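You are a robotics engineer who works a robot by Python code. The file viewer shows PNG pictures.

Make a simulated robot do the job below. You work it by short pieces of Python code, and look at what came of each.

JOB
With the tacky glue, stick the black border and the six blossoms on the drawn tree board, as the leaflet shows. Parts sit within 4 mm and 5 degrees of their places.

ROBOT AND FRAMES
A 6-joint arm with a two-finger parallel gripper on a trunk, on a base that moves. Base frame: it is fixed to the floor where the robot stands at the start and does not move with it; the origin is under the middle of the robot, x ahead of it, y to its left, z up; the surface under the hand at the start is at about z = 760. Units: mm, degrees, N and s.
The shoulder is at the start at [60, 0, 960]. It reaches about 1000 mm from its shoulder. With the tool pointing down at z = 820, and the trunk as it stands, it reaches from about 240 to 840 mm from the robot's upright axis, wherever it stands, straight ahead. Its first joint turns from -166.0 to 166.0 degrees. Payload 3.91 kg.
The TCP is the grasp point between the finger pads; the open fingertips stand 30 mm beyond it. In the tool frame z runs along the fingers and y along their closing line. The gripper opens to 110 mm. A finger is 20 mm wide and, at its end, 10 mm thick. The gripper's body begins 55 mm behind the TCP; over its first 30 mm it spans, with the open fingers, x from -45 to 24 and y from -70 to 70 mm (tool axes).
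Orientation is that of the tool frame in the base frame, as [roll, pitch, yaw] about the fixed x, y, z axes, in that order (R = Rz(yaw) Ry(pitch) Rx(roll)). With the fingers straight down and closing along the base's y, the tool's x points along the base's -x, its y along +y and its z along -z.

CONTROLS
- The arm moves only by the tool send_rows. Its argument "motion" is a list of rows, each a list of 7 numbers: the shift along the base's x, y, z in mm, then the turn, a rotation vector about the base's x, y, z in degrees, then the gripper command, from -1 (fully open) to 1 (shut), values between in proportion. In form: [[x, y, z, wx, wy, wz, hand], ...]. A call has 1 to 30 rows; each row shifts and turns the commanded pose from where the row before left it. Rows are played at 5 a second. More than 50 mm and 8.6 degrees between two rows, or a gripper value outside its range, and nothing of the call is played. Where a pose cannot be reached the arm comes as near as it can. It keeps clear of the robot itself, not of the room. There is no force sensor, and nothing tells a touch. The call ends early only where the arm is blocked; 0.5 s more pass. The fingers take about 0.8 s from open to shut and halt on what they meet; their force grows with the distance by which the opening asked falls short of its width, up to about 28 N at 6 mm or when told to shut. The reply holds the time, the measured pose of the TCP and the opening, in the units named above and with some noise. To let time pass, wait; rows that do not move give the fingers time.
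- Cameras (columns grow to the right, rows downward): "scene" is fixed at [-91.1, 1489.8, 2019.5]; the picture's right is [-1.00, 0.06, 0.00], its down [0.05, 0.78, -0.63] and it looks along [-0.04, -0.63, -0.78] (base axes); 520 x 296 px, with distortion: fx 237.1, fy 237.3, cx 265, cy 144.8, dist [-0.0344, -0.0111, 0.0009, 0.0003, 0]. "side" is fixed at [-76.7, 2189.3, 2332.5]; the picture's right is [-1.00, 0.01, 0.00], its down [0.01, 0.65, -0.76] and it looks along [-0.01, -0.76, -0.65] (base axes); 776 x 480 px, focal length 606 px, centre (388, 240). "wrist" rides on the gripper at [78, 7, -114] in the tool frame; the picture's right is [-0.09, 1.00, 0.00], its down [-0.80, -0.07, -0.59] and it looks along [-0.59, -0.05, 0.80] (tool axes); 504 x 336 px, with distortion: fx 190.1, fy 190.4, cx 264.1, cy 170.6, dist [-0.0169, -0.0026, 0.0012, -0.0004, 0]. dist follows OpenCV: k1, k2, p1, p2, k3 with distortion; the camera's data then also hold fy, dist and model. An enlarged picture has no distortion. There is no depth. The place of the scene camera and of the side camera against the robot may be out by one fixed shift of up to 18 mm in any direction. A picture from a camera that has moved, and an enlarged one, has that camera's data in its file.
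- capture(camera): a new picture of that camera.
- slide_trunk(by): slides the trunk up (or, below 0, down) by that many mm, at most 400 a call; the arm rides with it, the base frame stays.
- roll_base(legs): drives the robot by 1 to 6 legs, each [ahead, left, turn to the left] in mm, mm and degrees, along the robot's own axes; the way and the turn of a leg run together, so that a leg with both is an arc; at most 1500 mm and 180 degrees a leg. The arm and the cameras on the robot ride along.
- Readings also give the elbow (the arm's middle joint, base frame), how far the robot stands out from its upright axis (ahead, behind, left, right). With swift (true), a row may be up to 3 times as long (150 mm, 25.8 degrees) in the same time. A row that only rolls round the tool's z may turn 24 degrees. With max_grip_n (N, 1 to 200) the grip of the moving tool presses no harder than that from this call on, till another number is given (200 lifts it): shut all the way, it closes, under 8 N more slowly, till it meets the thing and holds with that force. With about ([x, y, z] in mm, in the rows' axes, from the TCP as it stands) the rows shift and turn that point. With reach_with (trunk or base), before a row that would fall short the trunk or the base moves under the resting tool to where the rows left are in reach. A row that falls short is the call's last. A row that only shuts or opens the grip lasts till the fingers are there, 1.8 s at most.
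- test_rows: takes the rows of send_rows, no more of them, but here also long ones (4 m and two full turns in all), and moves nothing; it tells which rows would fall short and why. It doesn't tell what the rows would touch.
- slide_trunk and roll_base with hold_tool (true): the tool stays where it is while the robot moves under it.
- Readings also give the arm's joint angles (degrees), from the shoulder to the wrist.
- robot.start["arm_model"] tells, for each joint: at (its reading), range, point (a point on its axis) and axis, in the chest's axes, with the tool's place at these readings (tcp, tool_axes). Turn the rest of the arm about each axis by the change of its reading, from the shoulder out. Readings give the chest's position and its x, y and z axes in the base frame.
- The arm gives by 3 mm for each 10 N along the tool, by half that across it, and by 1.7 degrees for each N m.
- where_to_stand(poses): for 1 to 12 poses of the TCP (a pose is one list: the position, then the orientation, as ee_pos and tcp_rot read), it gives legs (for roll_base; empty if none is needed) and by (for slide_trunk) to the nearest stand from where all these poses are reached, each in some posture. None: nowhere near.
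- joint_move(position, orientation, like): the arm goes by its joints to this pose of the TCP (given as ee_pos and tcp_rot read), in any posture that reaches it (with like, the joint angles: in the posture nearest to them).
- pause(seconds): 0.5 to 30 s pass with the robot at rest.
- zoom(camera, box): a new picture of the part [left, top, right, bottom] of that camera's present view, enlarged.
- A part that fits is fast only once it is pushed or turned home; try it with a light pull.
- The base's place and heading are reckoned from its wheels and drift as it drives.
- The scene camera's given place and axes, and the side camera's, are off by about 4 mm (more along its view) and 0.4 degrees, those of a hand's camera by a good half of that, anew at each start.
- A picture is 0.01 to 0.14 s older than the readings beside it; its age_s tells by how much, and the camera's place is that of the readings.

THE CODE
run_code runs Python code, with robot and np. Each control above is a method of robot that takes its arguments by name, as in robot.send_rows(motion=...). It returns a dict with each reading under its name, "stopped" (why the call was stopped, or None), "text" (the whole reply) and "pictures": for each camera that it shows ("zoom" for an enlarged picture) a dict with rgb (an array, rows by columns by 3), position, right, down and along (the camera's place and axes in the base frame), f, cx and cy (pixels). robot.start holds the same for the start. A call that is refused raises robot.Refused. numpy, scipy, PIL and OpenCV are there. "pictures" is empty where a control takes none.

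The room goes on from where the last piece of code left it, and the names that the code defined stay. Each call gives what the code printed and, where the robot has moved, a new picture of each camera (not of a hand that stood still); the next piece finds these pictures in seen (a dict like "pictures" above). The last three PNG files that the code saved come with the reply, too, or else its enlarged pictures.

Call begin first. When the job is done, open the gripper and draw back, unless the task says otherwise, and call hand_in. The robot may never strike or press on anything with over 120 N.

Request:
begin()

```text
The code runs in /workdir/runs/start0.
clock: 0.0
ee_pos: [304.6, -315.9, 1029.0]
tcp_rot: [-180.0, 0.0, 180.0]
width: 109.9
joint angles: [42.8, 15.2, 0.0, 92.0, 0.0, 72.8, -42.8]
elbow: [106.9, -44.9, 1388.4]
trunk travel left (down, up): [-375.0, 165.0]
robot x, y, heading: [-0.6, 0.8, -0.0]
stands out: [402.0, 280.0, 280.0, 386.0]
chest position: [0.4, -1.8, 959.9]
chest axes: [[1.0, 0.0, -0.0002], [0.0, 1.0, 0.0008], [0.0002, -0.0008, 1.0]]
at 0 s; pictures: scene, wrist, side
```

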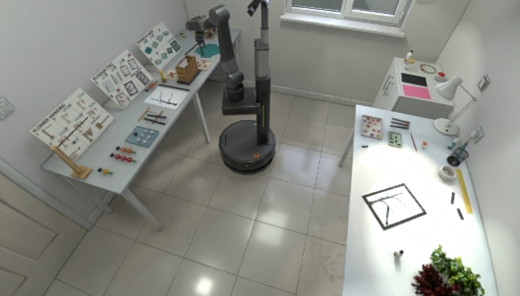

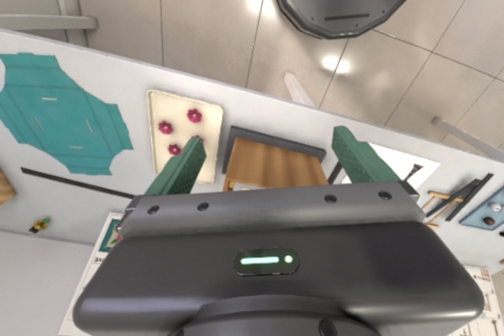

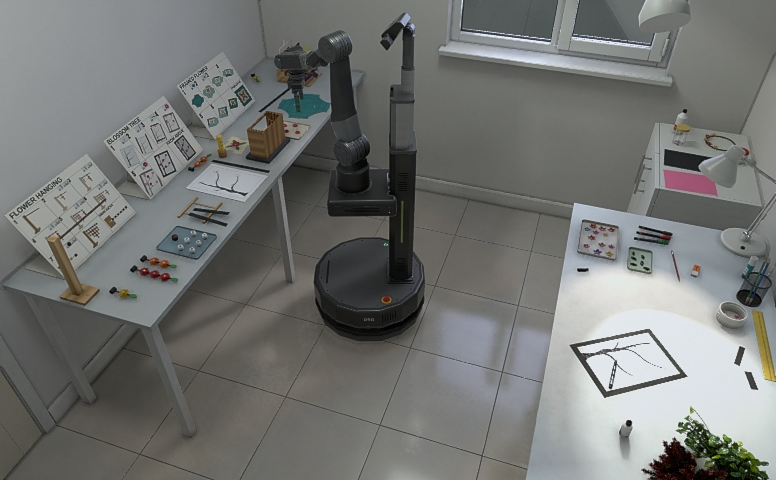

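```python
import json
print({k:v for k,v in robot.start.items() if k not in ('pictures','text')})
from PIL import Image
def save(p,name):
    Image.fromarray(p['rgb']).save(name)
r=robot.zoom(camera='side',box=[90,90,220,200]); print(r['text']); p=r['pictures']['zoom']; print({k:v for k,v in p.items() if k!='rgb'}, p['rgb'].shape); save(p,'z1.png')
r=robot.zoom(camera='side',box=[150,100,330,270]); save(r['pictures']['zoom'],'z2.png')
r=robot.zoom(camera='side',box=[550,200,776,460]); save(r['pictures']['zoom'],'z3.png')
```

```text
{'stopped': None, 'clock': 0.0, 'ee_pos': [304.6, -315.9, 1029.0], 'tcp_rot': [-180.0, 0.0, 180.0], 'width': 109.9, 'joint angles': [42.8, 15.2, 0.0, 92.0, 0.0, 72.8, -42.8], 'elbow': [106.9, -44.9, 1388.4], 'trunk travel left (down, up)': [-375.0, 165.0], 'robot x, y, heading': [-0.6, 0.8, -0.0], 'stands out': [402.0, 280.0, 280.0, 386.0], 'chest position': [0.4, -1.8, 959.9], 'chest axes': [[1.0, 0.0, -0.0002], [0.0, 1.0, 0.0008], [0.0002, -0.0008, 1.0]], 'arm_model': {'at': [42.79, 15.18, 0.0, 92.03, -0.01, 72.79, -42.78], 'range': [[-164.0, 164.0], [-84.0, 118.0], [0.0, 0.0], [2.0, 152.0], [-164.0, 164.0], [-115.0, 115.0], [-172.0, 172.0]], 'point': [[59.8, 0.6, -179.9], [59.8, 0.8, 0.1], [84.5, -22.1, 124.7], [106.9, -42.6, 428.3], [176.8, -107.3, 346.5], [304.2, -314.0, 274.3], [304.2, -314.1, 204.3]], 'axis': [[0.0002, -0.0008, -1.0], [0.6793, 0.7339, -0.0004], [0.0, 0.0, 0.0], [0.6793, 0.7339, -0.0004], [0.7011, -0.6491, -0.2952], [0.6792, 0.7339, -0.0005], [0.0002, -0.0009, -1.0]], 'slides': [False, False, False, False, False, False, False], 'tcp': [304.3, -314.2, 69.3], 'tool_axes': [[-1.0, 0.0001, -0.0002], [0.0001, 1.0, -0.0009], [0.0002, -0.0009, -1.0]]}}
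4.36 times; it has an f, cx and cy of its own
{'position': array([ -76.7, 2189.3, 2332.5]), 'right': array([-0.9999,  0.0126,  0.    ]), 'down': array([ 0.0082,  0.6494, -0.7604]), 'along': array([-0.0096, -0.7604, -0.6494]), 'f': 2642.1, 'cx': 1404.7, 'cy': 654.5, 'age_s': 0.046} (480, 776, 3)
at 0 s; pictures: z1.png, z2.png, z3.png
```

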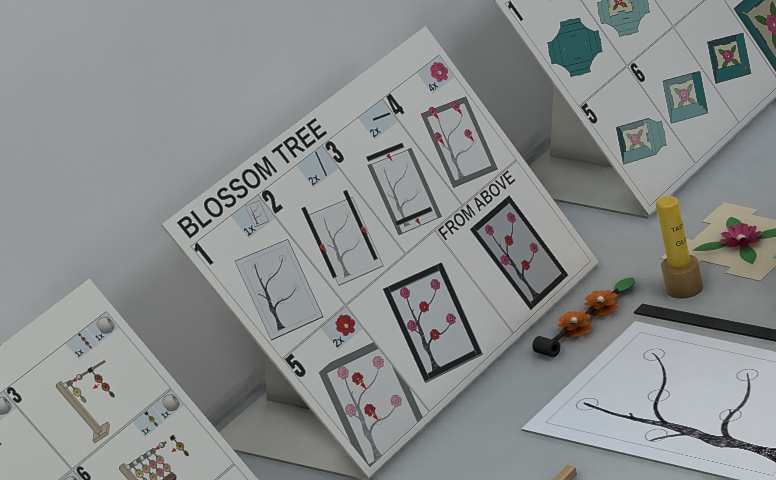

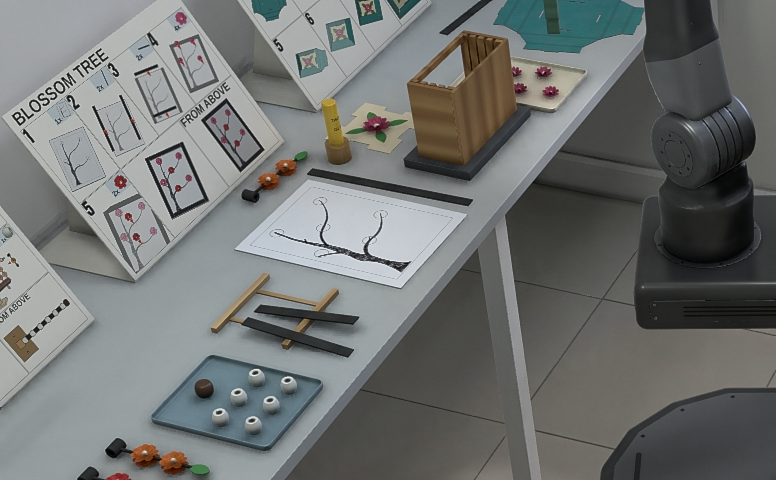

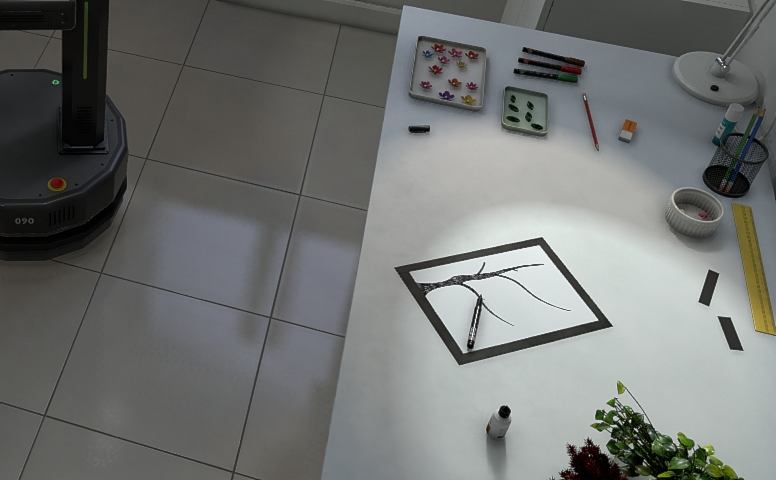

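```python
r=robot.zoom(camera='side',box=[100,95,205,200]); save(r['pictures']['zoom'],'z1.png')
r=robot.zoom(camera='side',box=[230,50,370,160]); save(r['pictures']['zoom'],'z2.png')
r=robot.zoom(camera='side',box=[160,120,290,240]); save(r['pictures']['zoom'],'z3.png')
```

```text
at 0 s; pictures: z1.png, z2.png, z3.png
```

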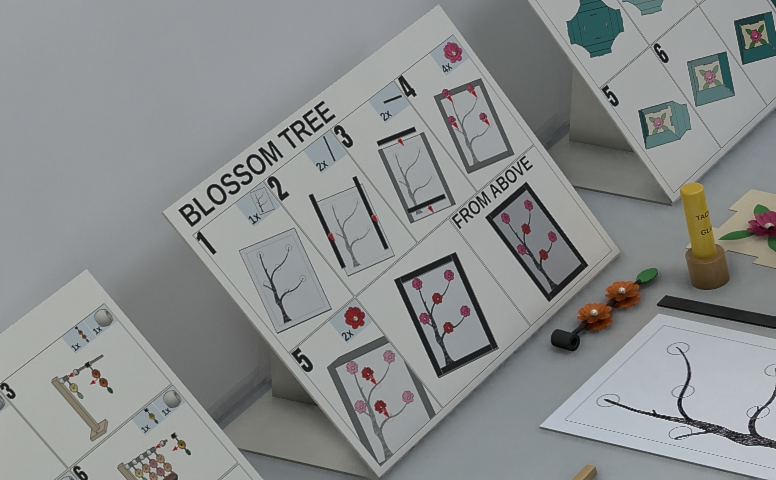

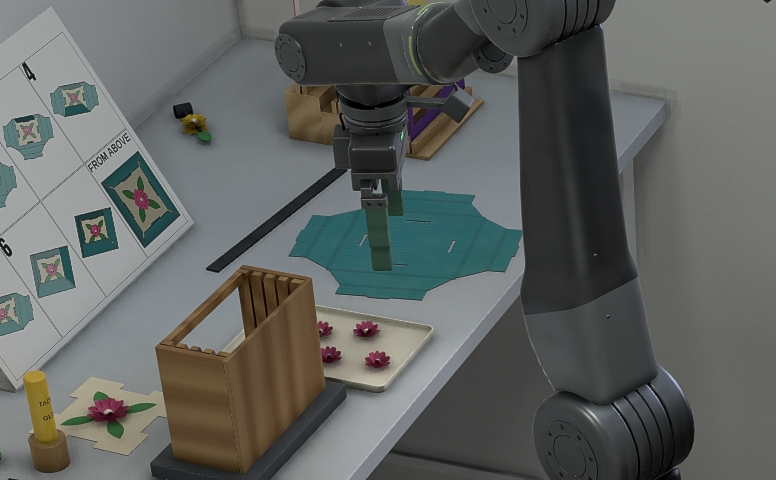

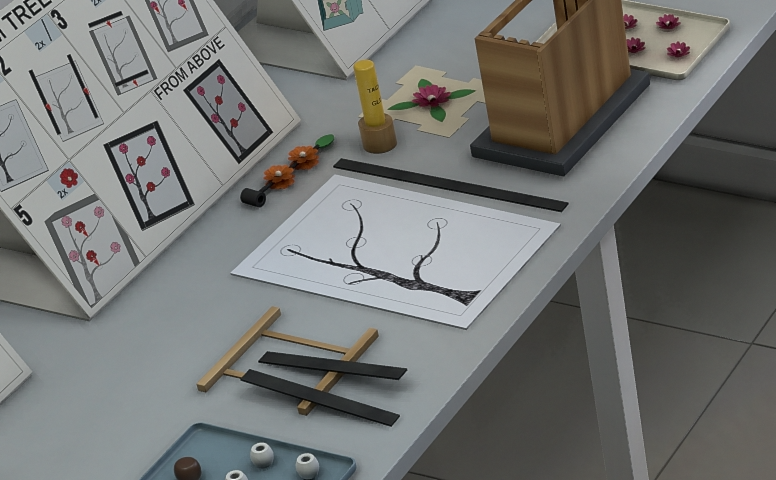

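```python
import cv2, time
from scipy.spatial.transform import Rotation as Rot
def ray(p,u,v):
    f=p['f']; fy=p.get('fy',f)
    if p.get('dist') is not None and np.any(np.array(p['dist'])!=0):
        K=np.array([[f,0,p['cx']],[0,fy,p['cy']],[0,0,1]])
        x,y=cv2.undistortPoints(np.array([[[u,v]]],float),K,np.array(p['dist'],float))[0,0]
    else:
        x=(u-p['cx'])/f; y=(v-p['cy'])/fy
    d=np.array(p['right'])*x+np.array(p['down'])*y+np.array(p['along'])
    return np.array(p['position'],float), d/np.linalg.norm(d)
def unproj(p,u,v,z=760):
    o,d=ray(p,u,v); return o+d*(z-o[2])/d[2]
def proj(p,P):
    P=np.asarray(P,float); Q=P-np.array(p['position'])
    zz=Q@np.array(p['along']); x=Q@np.array(p['right'])/zz; y=Q@np.array(p['down'])/zz
    if p.get('dist') is not None:
        k1,k2,p1,p2,k3=p['dist']; r2=x*x+y*y; c=1+k1*r2+k2*r2**2+k3*r2**3
        x,y=x*c+2*p1*x*y+p2*(r2+2*x*x), y*c+p1*(r2+2*y*y)+2*p2*x*y
    return np.stack([p['cx']+p['f']*x,p['cy']+p.get('fy',p['f'])*y],-1)
def ortho(p,x0,x1,y0,y1,z=760,s=1.0):
    # picture: up=+x, left=+y
    xs=np.arange(x1,x0,-1/s); ys=np.arange(y1,y0,-1/s)
    Y,X=np.meshgrid(ys,xs); P=np.stack([X,Y,np.full_like(X,z)],-1)
    uv=proj(p,P).astype(np.float32)
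    return cv2.remap(p['rgb'],uv[...,0],uv[...,1],cv2.INTER_CUBIC)
def grid(im,x0,x1,y0,y1,s,step=100):
    im=im.copy()
    for x in np.arange(np.ceil(x0/step)*step,x1,step):
        v=int(round((x1-x)*s)); cv2.line(im,(0,v),(12,v),(255,255,0),1); cv2.putText(im,str(int(x)),(14,v+4),0,0.4,(255,255,0),1)
        for y in np.arange(np.ceil(y0/step)*step,y1,step):
            u=int(round((y1-y)*s)); cv2.drawMarker(im,(u,v),(0,255,255),0,5,1)
    for y in np.arange(np.ceil(y0/step)*step,y1,step):
        u=int(round((y1-y)*s)); cv2.line(im,(u,0),(u,12),(255,255,0),1); cv2.putText(im,str(int(y)),(u-12,24),0,0.4,(255,255,0),1)
    return im
r=robot.zoom(camera='side',box=[0,40,400,340]); p=r['pictures']['zoom']
im=ortho(p,100,1100,-900,1000,760,0.7); Image.fromarray(grid(im,100,1100,-900,1000,0.7)).save('o.png')
for k,p in robot.start['pictures'].items(): print(k,{a:b for a,b in p.items() if a!='rgb'})
```

```text
scene {'position': array([ -91.1, 1489.8, 2019.5]), 'right': array([-0.9983,  0.0584,  0.    ]), 'down': array([ 0.0454,  0.7773, -0.6274]), 'along': array([-0.0366, -0.6264, -0.7787]), 'f': 237.1, 'cx': 265.0, 'cy': 144.8, 'fy': 237.3, 'dist': array([-0.0344, -0.0111,  0.0009,  0.0003,  0.    ]), 'model': 'radial', 'age_s': 0.033}
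wrist {'position': array([ 227.1, -310.2, 1141.7]), 'right': array([8.88e-02, 9.96e-01, 2.00e-04]), 'down': array([ 0.801 , -0.0714,  0.5945]), 'along': array([ 0.5921, -0.0526, -0.8041]), 'f': 190.1, 'cx': 264.1, 'cy': 170.6, 'fy': 190.4, 'dist': array([-0.0169, -0.0026,  0.0012, -0.0004,  0.    ]), 'model': 'radial', 'age_s': 0.018}
side {'position': array([ -76.7, 2189.3, 2332.5]), 'right': array([-0.9999,  0.0126,  0.    ]), 'down': array([ 0.0082,  0.6494, -0.7604]), 'along': array([-0.0096, -0.7604, -0.6494]), 'f': 605.5, 'cx': 388.0, 'cy': 240.0, 'age_s': 0.046}
at 0 s; pictures: o.png
```

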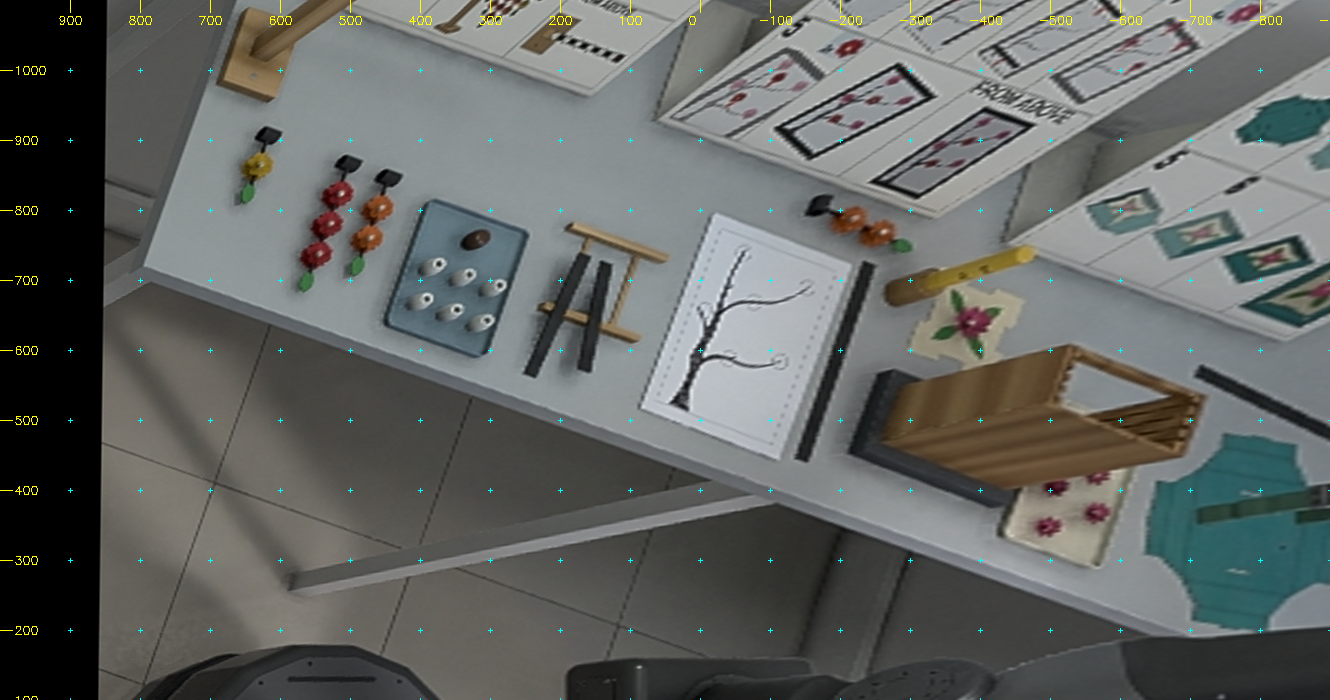

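```python
def Z(cam,box,name,flip=None):
    r=robot.zoom(camera=cam,box=[int(b) for b in box]); p=r['pictures']['zoom']
    im=p['rgb']
    if flip is None: flip=(cam=='wrist')
    if name: Image.fromarray(im[::-1,::-1] if flip else im).save(name)
    return p
p=Z('wrist',[120,70,260,200],'z1.png'); print({k:v for k,v in p.items() if k!='rgb'}, p['rgb'].shape)
p=Z('wrist',[0,40,220,260],'z2.png')
p=Z('wrist',[330,100,504,280],'z3.png')
```

```text
{'position': array([ 227.1, -310.2, 1141.7]), 'right': array([8.88e-02, 9.96e-01, 2.00e-04]), 'down': array([ 0.801 , -0.0714,  0.5945]), 'along': array([ 0.5921, -0.0526, -0.8041]), 'f': 477.8, 'cx': 441.3, 'cy': 257.3, 'age_s': 0.018} (332, 504, 3)
at 0 s; pictures: z1.png, z2.png, z3.png
```

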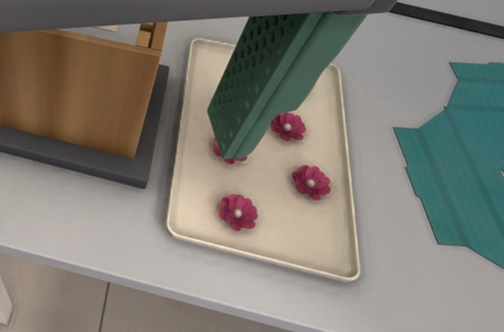

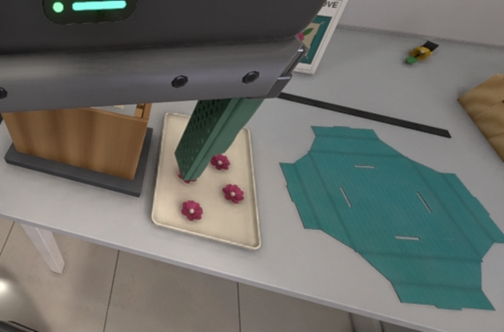

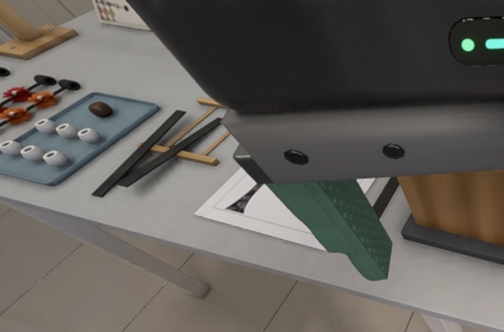

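```python
TH=-19.7
S={'r':robot.start,'g':-1.0}
def Rm(rpy): return Rot.from_euler('xyz',rpy,degrees=True).as_matrix()
def Rz(a): return Rot.from_euler('z',a,degrees=True).as_matrix()
def Rax(ax,a): return Rot.from_rotvec(np.radians(a)*np.array(ax,float)/np.linalg.norm(ax)).as_matrix()
def Rdown(yaw,tilt=0):
    # yaw 0: tool x along -base x ; tilt>0 : fingers lean forward (away from camera side)
    return Rz(yaw)@Rax([0,1,0],-tilt)@np.diag([-1.,1,-1])
def pose():
    r=S['r']; return np.array(r['ee_pos'],float),Rm(r['tcp_rot'])
def upd(r):
    if 'ee_pos' in r: S['r']=r
    if r.get('stopped'): print('STOPPED',r['stopped'])
    return r
def st():
    r=S['r']; print('t',r['clock'],'pos',r['ee_pos'],'rot',r['tcp_rot'],'w',r['width'],'J',r['joint angles'],'base',r['robot x, y, heading'],'trunk',r['trunk travel left (down, up)'])
def mkrows(p0,R0,p1,R1,g,step=40,astep=7):
    d=np.array(p1,float)-p0; w=np.degrees(Rot.from_matrix(R1@R0.T).as_rotvec())
    n=max(1,int(np.ceil(max(np.linalg.norm(d)/step,np.linalg.norm(w)/astep))))
    return [list(map(float,d/n))+list(map(float,w/n))+[float(g)] for _ in range(n)]
def send(rows,**kw):
    for i in range(0,len(rows),30):
        r=upd(robot.send_rows(motion=rows[i:i+30],**kw))
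        if r.get('stopped'): break
    return r
def go(p=None,R=None,g=None,step=40,astep=7,**kw):
    p0,R0=pose()
    if p is None: p=p0
    if R is None: R=R0
    if g is not None: S['g']=g
    return send(mkrows(p0,R0,p,R,S['g'],step,astep),**kw)
def test(p,R):
    p0,R0=pose(); return robot.test_rows(motion=mkrows(p0,R0,p,R,S['g'],100,20))['text']
def T(x,y,z): return Rz(TH)@np.array([x,y,z],float)
def Ti(P): return Rz(-TH)@np.array(P,float)
print(Ti(pose()[0]))
r=go([380,-250,1120],Rdown(TH)); print(r['text']); print(r.keys())
```

```text
[ 393.26032009 -194.73132939 1029.        ]
clock: 1.4
ee_pos: [380.7, -250.3, 1119.1]
tcp_rot: [179.9, 0.0, 160.2]
width: 109.9
joint angles: [28.8, 12.3, 0.0, 80.1, 0.1, 87.5, -8.9]
elbow: [97.6, -19.4, 1393.2]
joints allow a turn about the tool's z of: [180.0, -160.0]
trunk travel left (down, up): [-375.0, 165.0]
robot x, y, heading: [-0.6, 0.8, -0.0]
stands out: [455.0, 280.0, 280.0, 320.0]
chest position: [0.5, -1.6, 959.9]
chest axes: [[1.0, 0.0, -0.0003], [0.0, 1.0, 0.0007], [0.0003, -0.0007, 1.0]]
dict_keys(['stopped', 'text', 'clock', 'ee_pos', 'tcp_rot', 'width', 'joint angles', 'elbow', "joints allow a turn about the tool's z of", 'trunk travel left (down, up)', 'robot x, y, heading', 'stands out', 'chest position', 'chest axes', 'pictures'])
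at 1 s; pictures: scene, wrist, side
```

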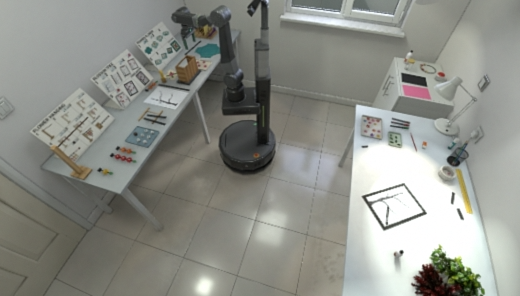

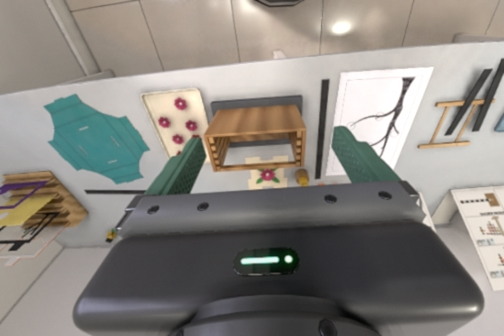

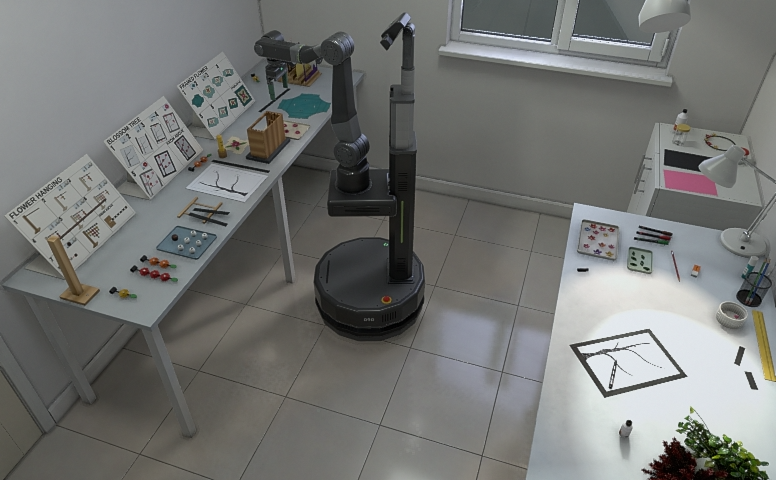

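```python
r=go(T(560,-240,1080),Rdown(TH)); st()
def ZW(P,half,name=None,cam='wrist'):
    c=robot.capture(camera=cam)['pictures'][cam]
    u,v=proj(c,P); H,W=c['rgb'].shape[:2]
    hw=half*W/H
    l=min(max(u-hw,0),W-2*hw); t=min(max(v-half,0),H-2*half)
    return Z(cam,[l,t,l+2*hw,t+2*half],name)
p=ZW(T(540,-330,760),50,'z1.png')
p=ZW(T(600,-130,760),60,'z2.png')
p=Z('wrist',[0,40,200,200],'z3.png')
```

```text
t 3.5 pos [444.9, -414.3, 1083.3] rot [179.9, 0.0, 160.2] w 109.9 J [40.4, 34.3, 0.0, 56.6, 0.0, 89.1, -20.6] base [-0.6, 0.8, -0.0] trunk [-375.0, 165.0]
at 4 s; pictures: scene, wrist, side, z1.png, z2.png, z3.png
```

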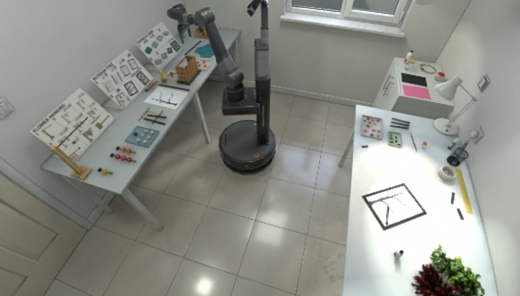

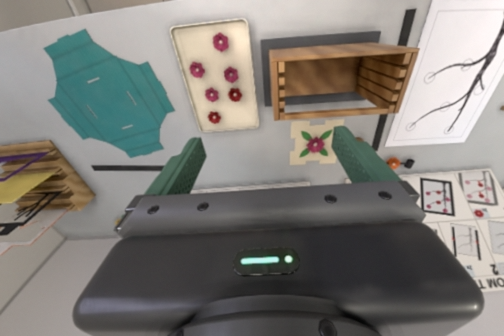

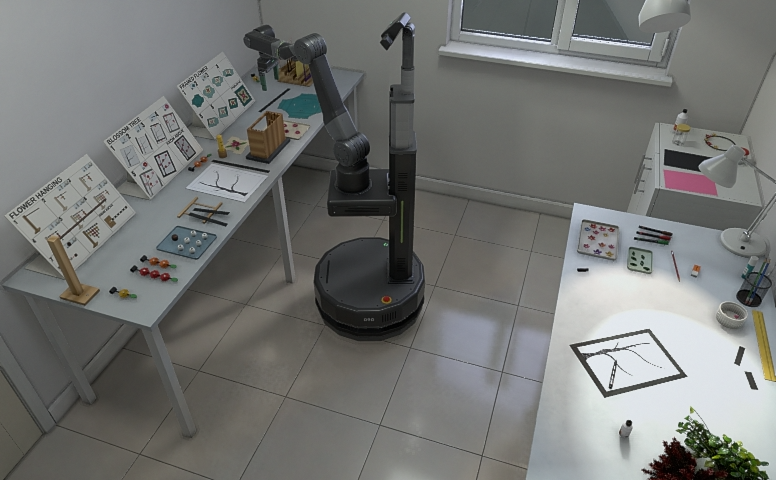

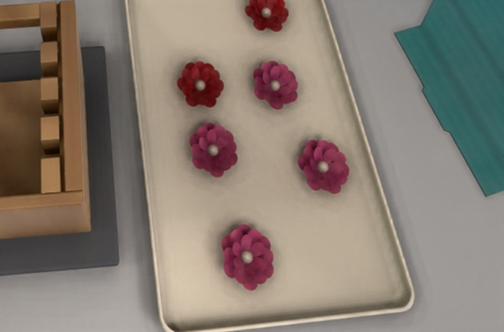

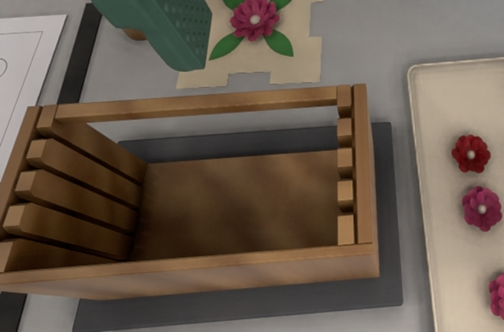

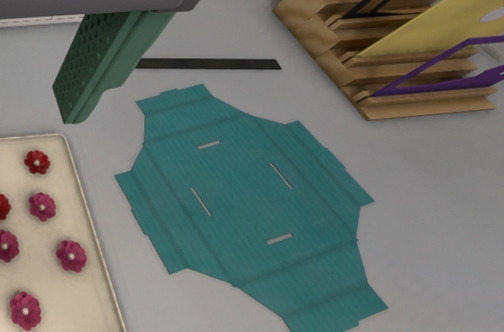

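```python
r=go(T(560,-100,1130),Rdown(TH,10)); 
print(test(T(720,160,1090),Rdown(TH,50)))
r=go(T(720,160,1090),Rdown(TH,50)); st()
p=Z('wrist',[130,20,400,200],'z1.png')
```

```text
every row is in reach
t 7.6 pos [732.1, -92.3, 1087.7] rot [-179.9, 50.2, 160.3] w 109.9 J [-1.4, 31.9, 0.0, 77.7, -37.7, 27.1, 48.4] base [-0.6, 0.8, -0.0] trunk [-375.0, 165.0]
at 8 s; pictures: scene, wrist, side, z1.png
```

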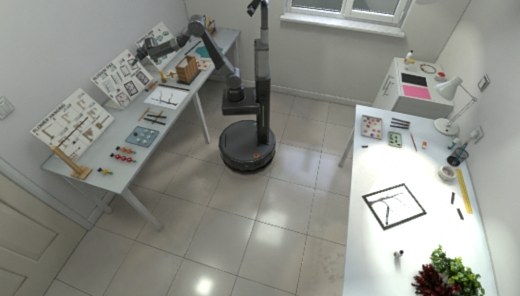

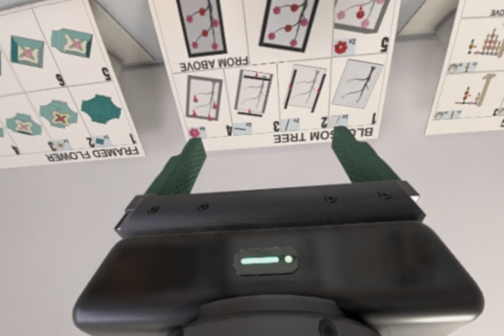

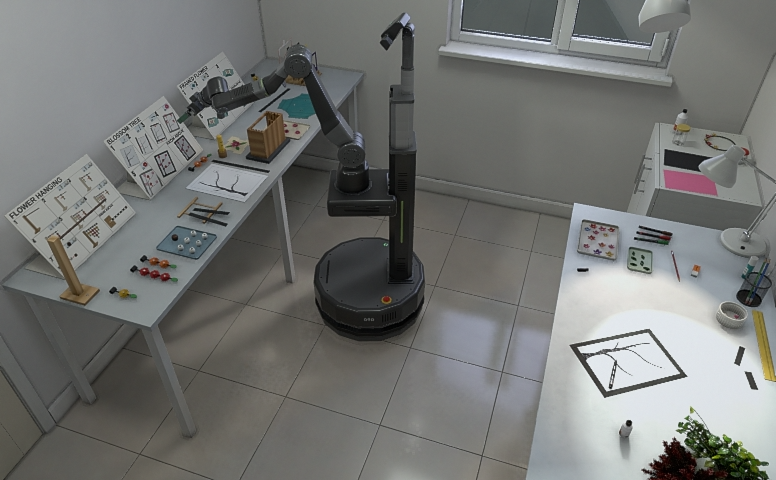

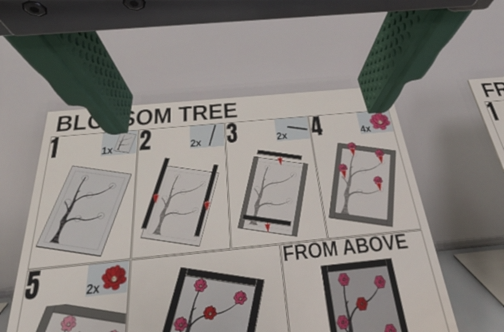

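```python
r=go(T(760,160,1020),Rdown(TH,42)); st()
def mosaic(cam,box,nx,ny,name):
    l,t,rr,b=box; w=(rr-l)/nx; h=(b-t)/ny
    ps=[[Z(cam,[l+i*w,t+j*h,l+(i+1)*w,t+(j+1)*h],None) for i in range(nx)] for j in range(ny)]
    c=robot.capture(camera=cam)['pictures'][cam]
    k=ps[0][0]['f']/c['f']
    W=int((rr-l)*k); H=int((b-t)*k)
    out=np.zeros((H,W,3),np.uint8)
    cx=(c['cx']-l)*k; cy=(c['cy']-t)*k; f=c['f']*k
    U,V=np.meshgrid(np.arange(W),np.arange(H)); x=(U-cx)/f; y=(V-cy)/f
    for row in ps:
        for p in row:
            u=(p['cx']+p['f']*x).astype(np.float32); v=(p['cy']+p['f']*y).astype(np.float32)
            m=(u>=0)&(u<=p['rgb'].shape[1]-1)&(v>=0)&(v<=p['rgb'].shape[0]-1)
            out[m]=cv2.remap(p['rgb'],u,v,cv2.INTER_LINEAR)[m]
    q=dict(ps[0][0]); q.update(rgb=out,f=f,cx=cx,cy=cy)
    if name: Image.fromarray(out[::-1,::-1] if cam=='wrist' else out).save(name)
    return q
q=mosaic('wrist',[130,0,400,180],3,3,'z1.png'); print(q['rgb'].shape)
```

```text
t 8.6 pos [767.0, -104.5, 1020.5] rot [179.9, 42.1, 160.1] w 109.9 J [0.0, 41.1, 0.0, 68.6, -25.0, 32.3, 36.6] base [-0.6, 0.8, -0.0] trunk [-375.0, 165.0]
(925, 1388, 3)
at 9 s; pictures: scene, wrist, side, z1.png
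```

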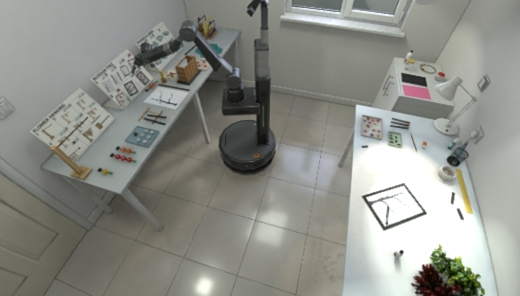

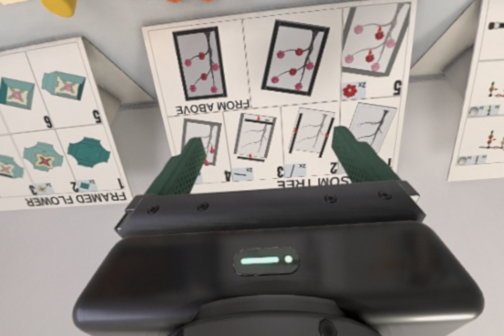

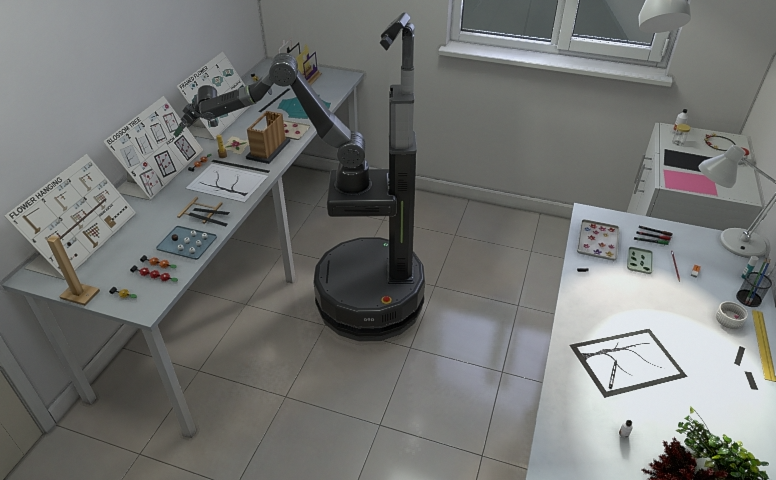

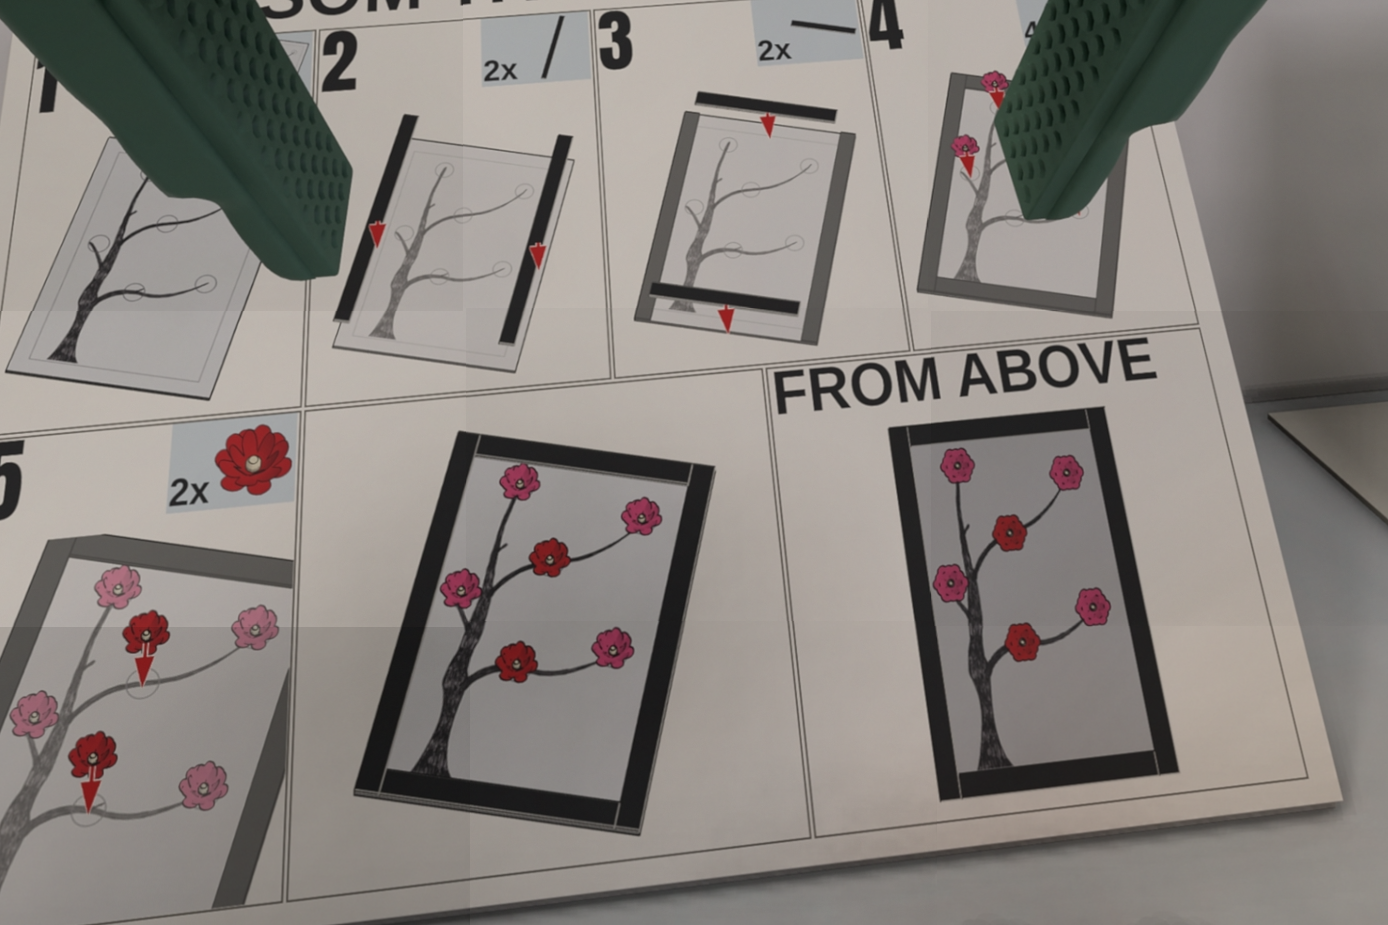

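```python
pl=Z('wrist',[150,25,255,100],'z1.png')
r=go(T(640,100,1020),Rdown(TH,30)); 
r=go(T(640,60,930),Rdown(TH-25,30)); st()
p=ZW(T(744,-31,810),45,'z2.png')
```

```text
t 11.4 pos [622.9, -159.0, 928.1] rot [179.9, 29.8, 135.3] w 109.9 J [4.0, 36.5, 0.0, 90.8, -35.0, 34.2, 66.8] base [-0.6, 0.8, -0.0] trunk [-375.0, 165.0]
at 11 s; pictures: scene, wrist, side, z1.png, z2.png
```

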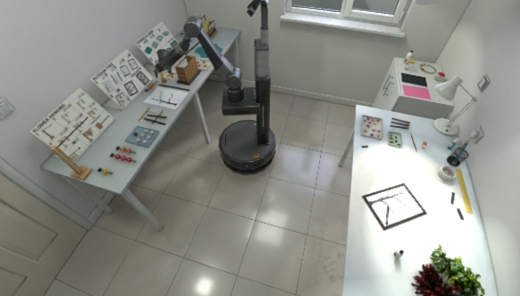

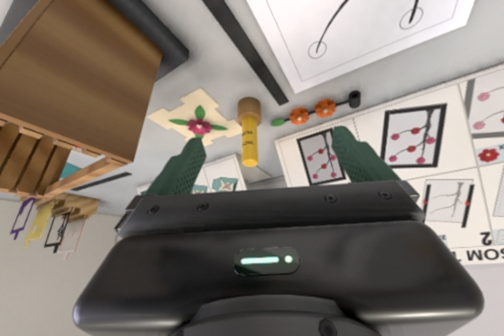

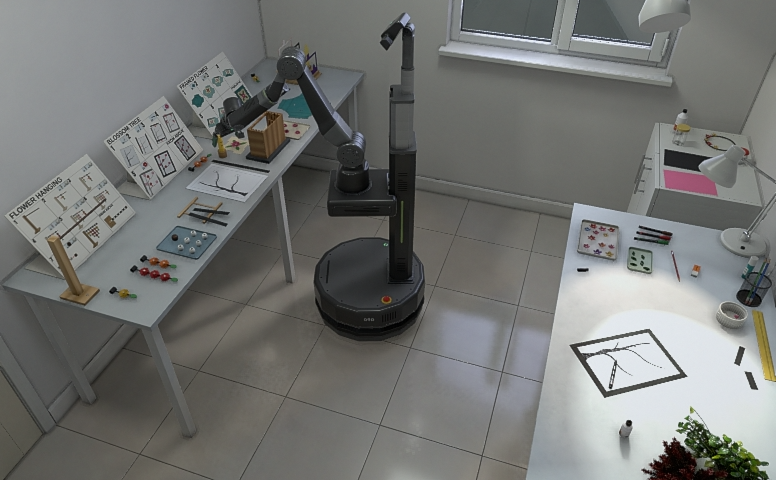

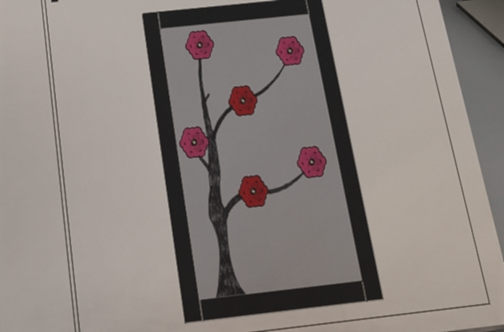

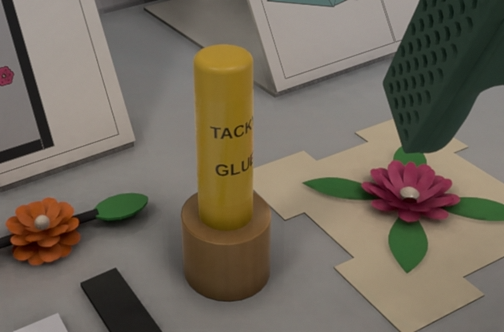

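```python
r=go(T(600,130,1000),Rdown(TH,10)); 
r=go(T(620,150,980),Rdown(TH,-15)); st()
ps=seen['side']
for uv in [(290,282),(190,436),(90,402)]: print(uv,Ti(unproj(ps,*uv,0)))
for uv in [(150,328),(364,72)]: print(uv,Ti(unproj(ps,*uv,760)))
q=mosaic('wrist',[100,0,430,190],3,3,'z1.png')
p=Z('side',[240,150,440,350],'z2.png')
```

```text
t 14.7 pos [634.6, -66.8, 979.4] rot [-179.8, -15.1, 159.7] w 109.9 J [1.7, 46.8, 0.0, 52.5, 4.5, 95.1, 18.3] base [-0.6, 0.8, -0.0] trunk [-375.0, 165.0]
(290, 282) [471.03242195 -37.25684417   0.        ]
(190, 436) [461.20383795 957.04583725   0.        ]
(90, 402) [984.41779474 955.63255002   0.        ]
(150, 328) [407.137776   996.40832975 760.        ]
(364, 72) [  421.3483514  -1108.96926516   760.        ]
at 15 s; pictures: scene, wrist, side, z1.png, z2.png
```

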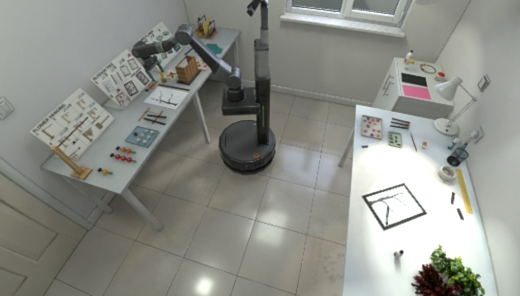

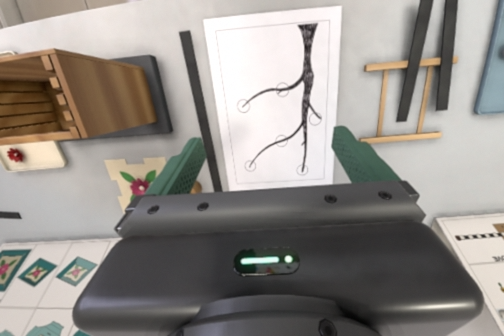

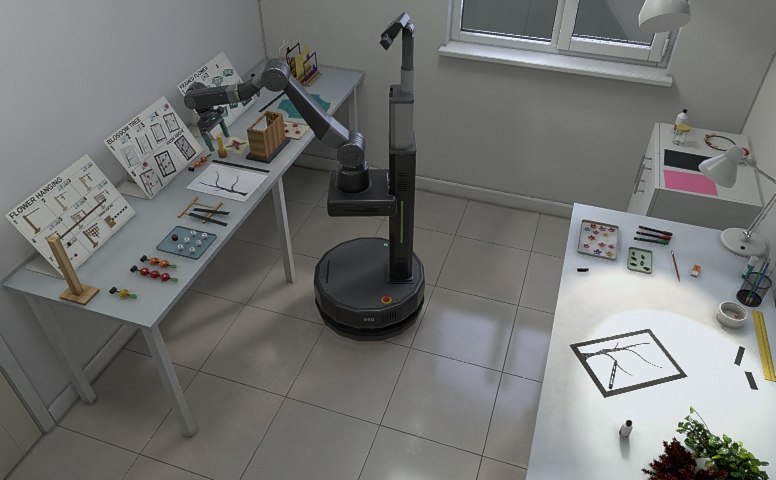

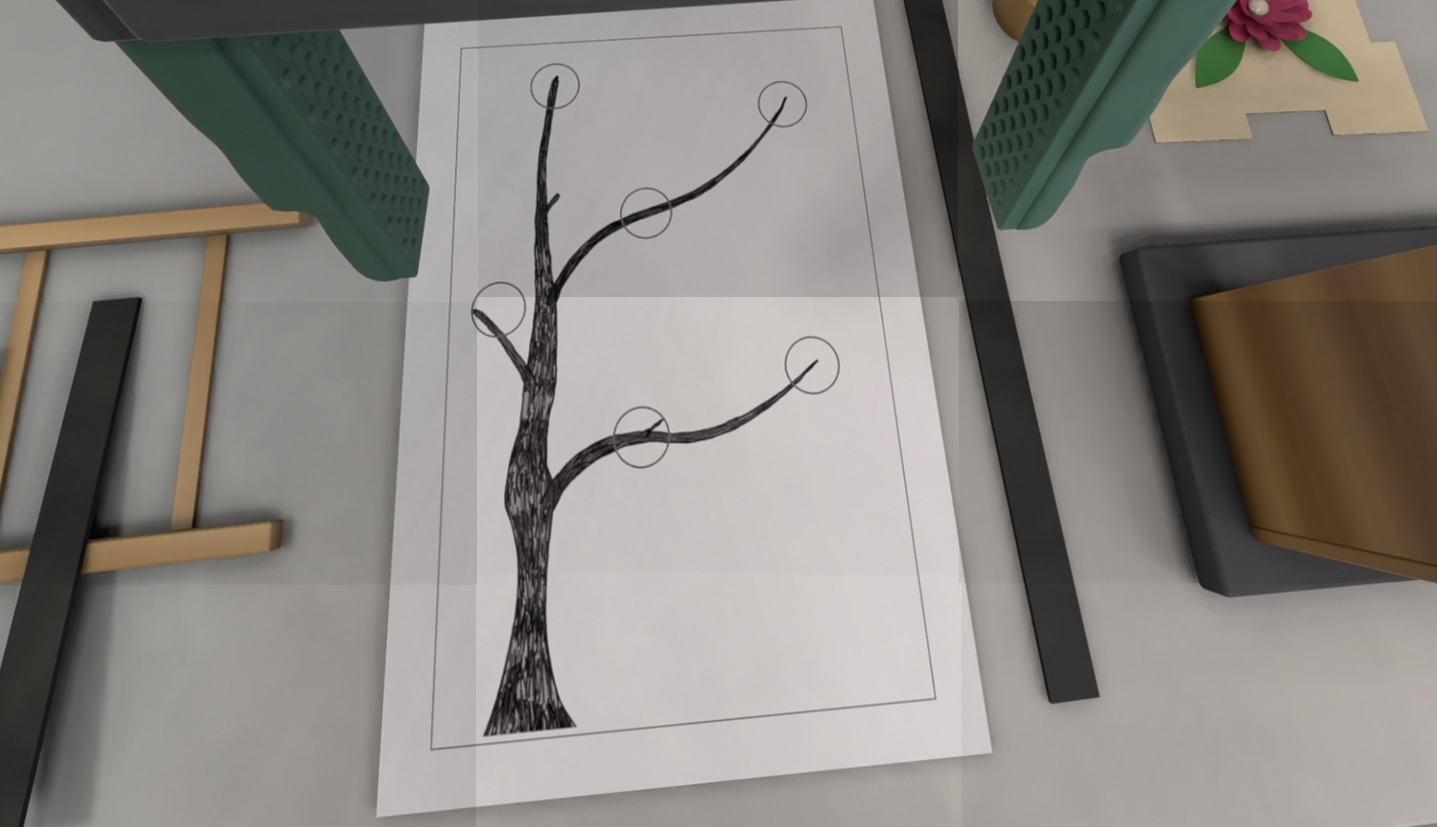

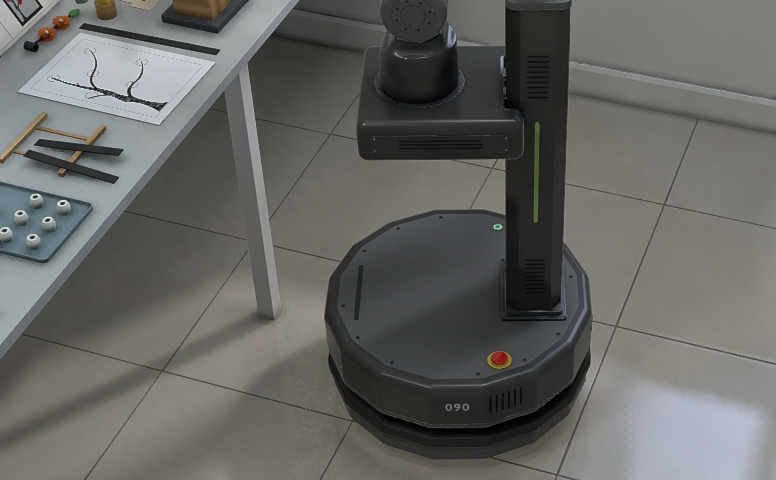

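```python
for i in range(6):
    r=upd(robot.pause(seconds=0.5)); c=robot.capture(camera='wrist'); pc=c['pictures']['wrist']
    print(r['ee_pos'],r['tcp_rot'],r['width'],pc['position'],pc['along'],pc['right'])
print(c['text'])
def orthoT(p,x0,x1,y0,y1,z,s,F=None):
    # table-frame ortho: up=+x', left=+y'
    xs=x1-np.arange(int((x1-x0)*s))/s; ys=y1-np.arange(int((y1-y0)*s))/s
    Y,X=np.meshgrid(ys,xs); P=np.stack([X,Y,np.full_like(X,z)],-1)
    P=P@Rz(TH).T if F is None else P@F[0].T+F[1]
    uv=proj(p,P).astype(np.float32)
    return cv2.remap(p['rgb'],uv[...,0],uv[...,1],cv2.INTER_CUBIC)
im=orthoT(q,430,800,-60,460,762,2.5); Image.fromarray(grid(im,430,800,-60,460,2.5,50)).save('o.png')
```

```text
[634.6, -66.6, 979.9] [-179.8, -15.1, 159.7] 109.9 [ 595.8  -44.5 1109.1] [ 0.3202 -0.1784 -0.9304] [ 0.4221  0.9062 -0.0285]
[634.6, -66.7, 979.9] [-179.8, -15.1, 159.7] 109.9 [ 595.8  -44.5 1109.1] [ 0.3202 -0.1784 -0.9304] [ 0.4222  0.9061 -0.0285]
[634.6, -66.7, 979.9] [-179.8, -15.1, 159.7] 109.9 [ 595.8  -44.5 1109.1] [ 0.3202 -0.1784 -0.9304] [ 0.4221  0.9061 -0.0285]
[634.6, -66.7, 979.9] [-179.8, -15.1, 159.7] 109.9 [ 595.8  -44.5 1109.1] [ 0.3202 -0.1784 -0.9304] [ 0.4221  0.9061 -0.0285]
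[634.6, -66.7, 979.9] [-179.8, -15.1, 159.7] 109.9 [ 595.8  -44.5 1109.1] [ 0.3202 -0.1784 -0.9304] [ 0.4222  0.9061 -0.0285]
[634.6, -66.7, 979.9] [-179.8, -15.1, 159.7] 109.9 [ 595.8  -44.5 1109.1] [ 0.3202 -0.1785 -0.9304] [ 0.4222  0.9061 -0.0285]
taken
at 18 s; pictures: scene, wrist, side, o.png
```

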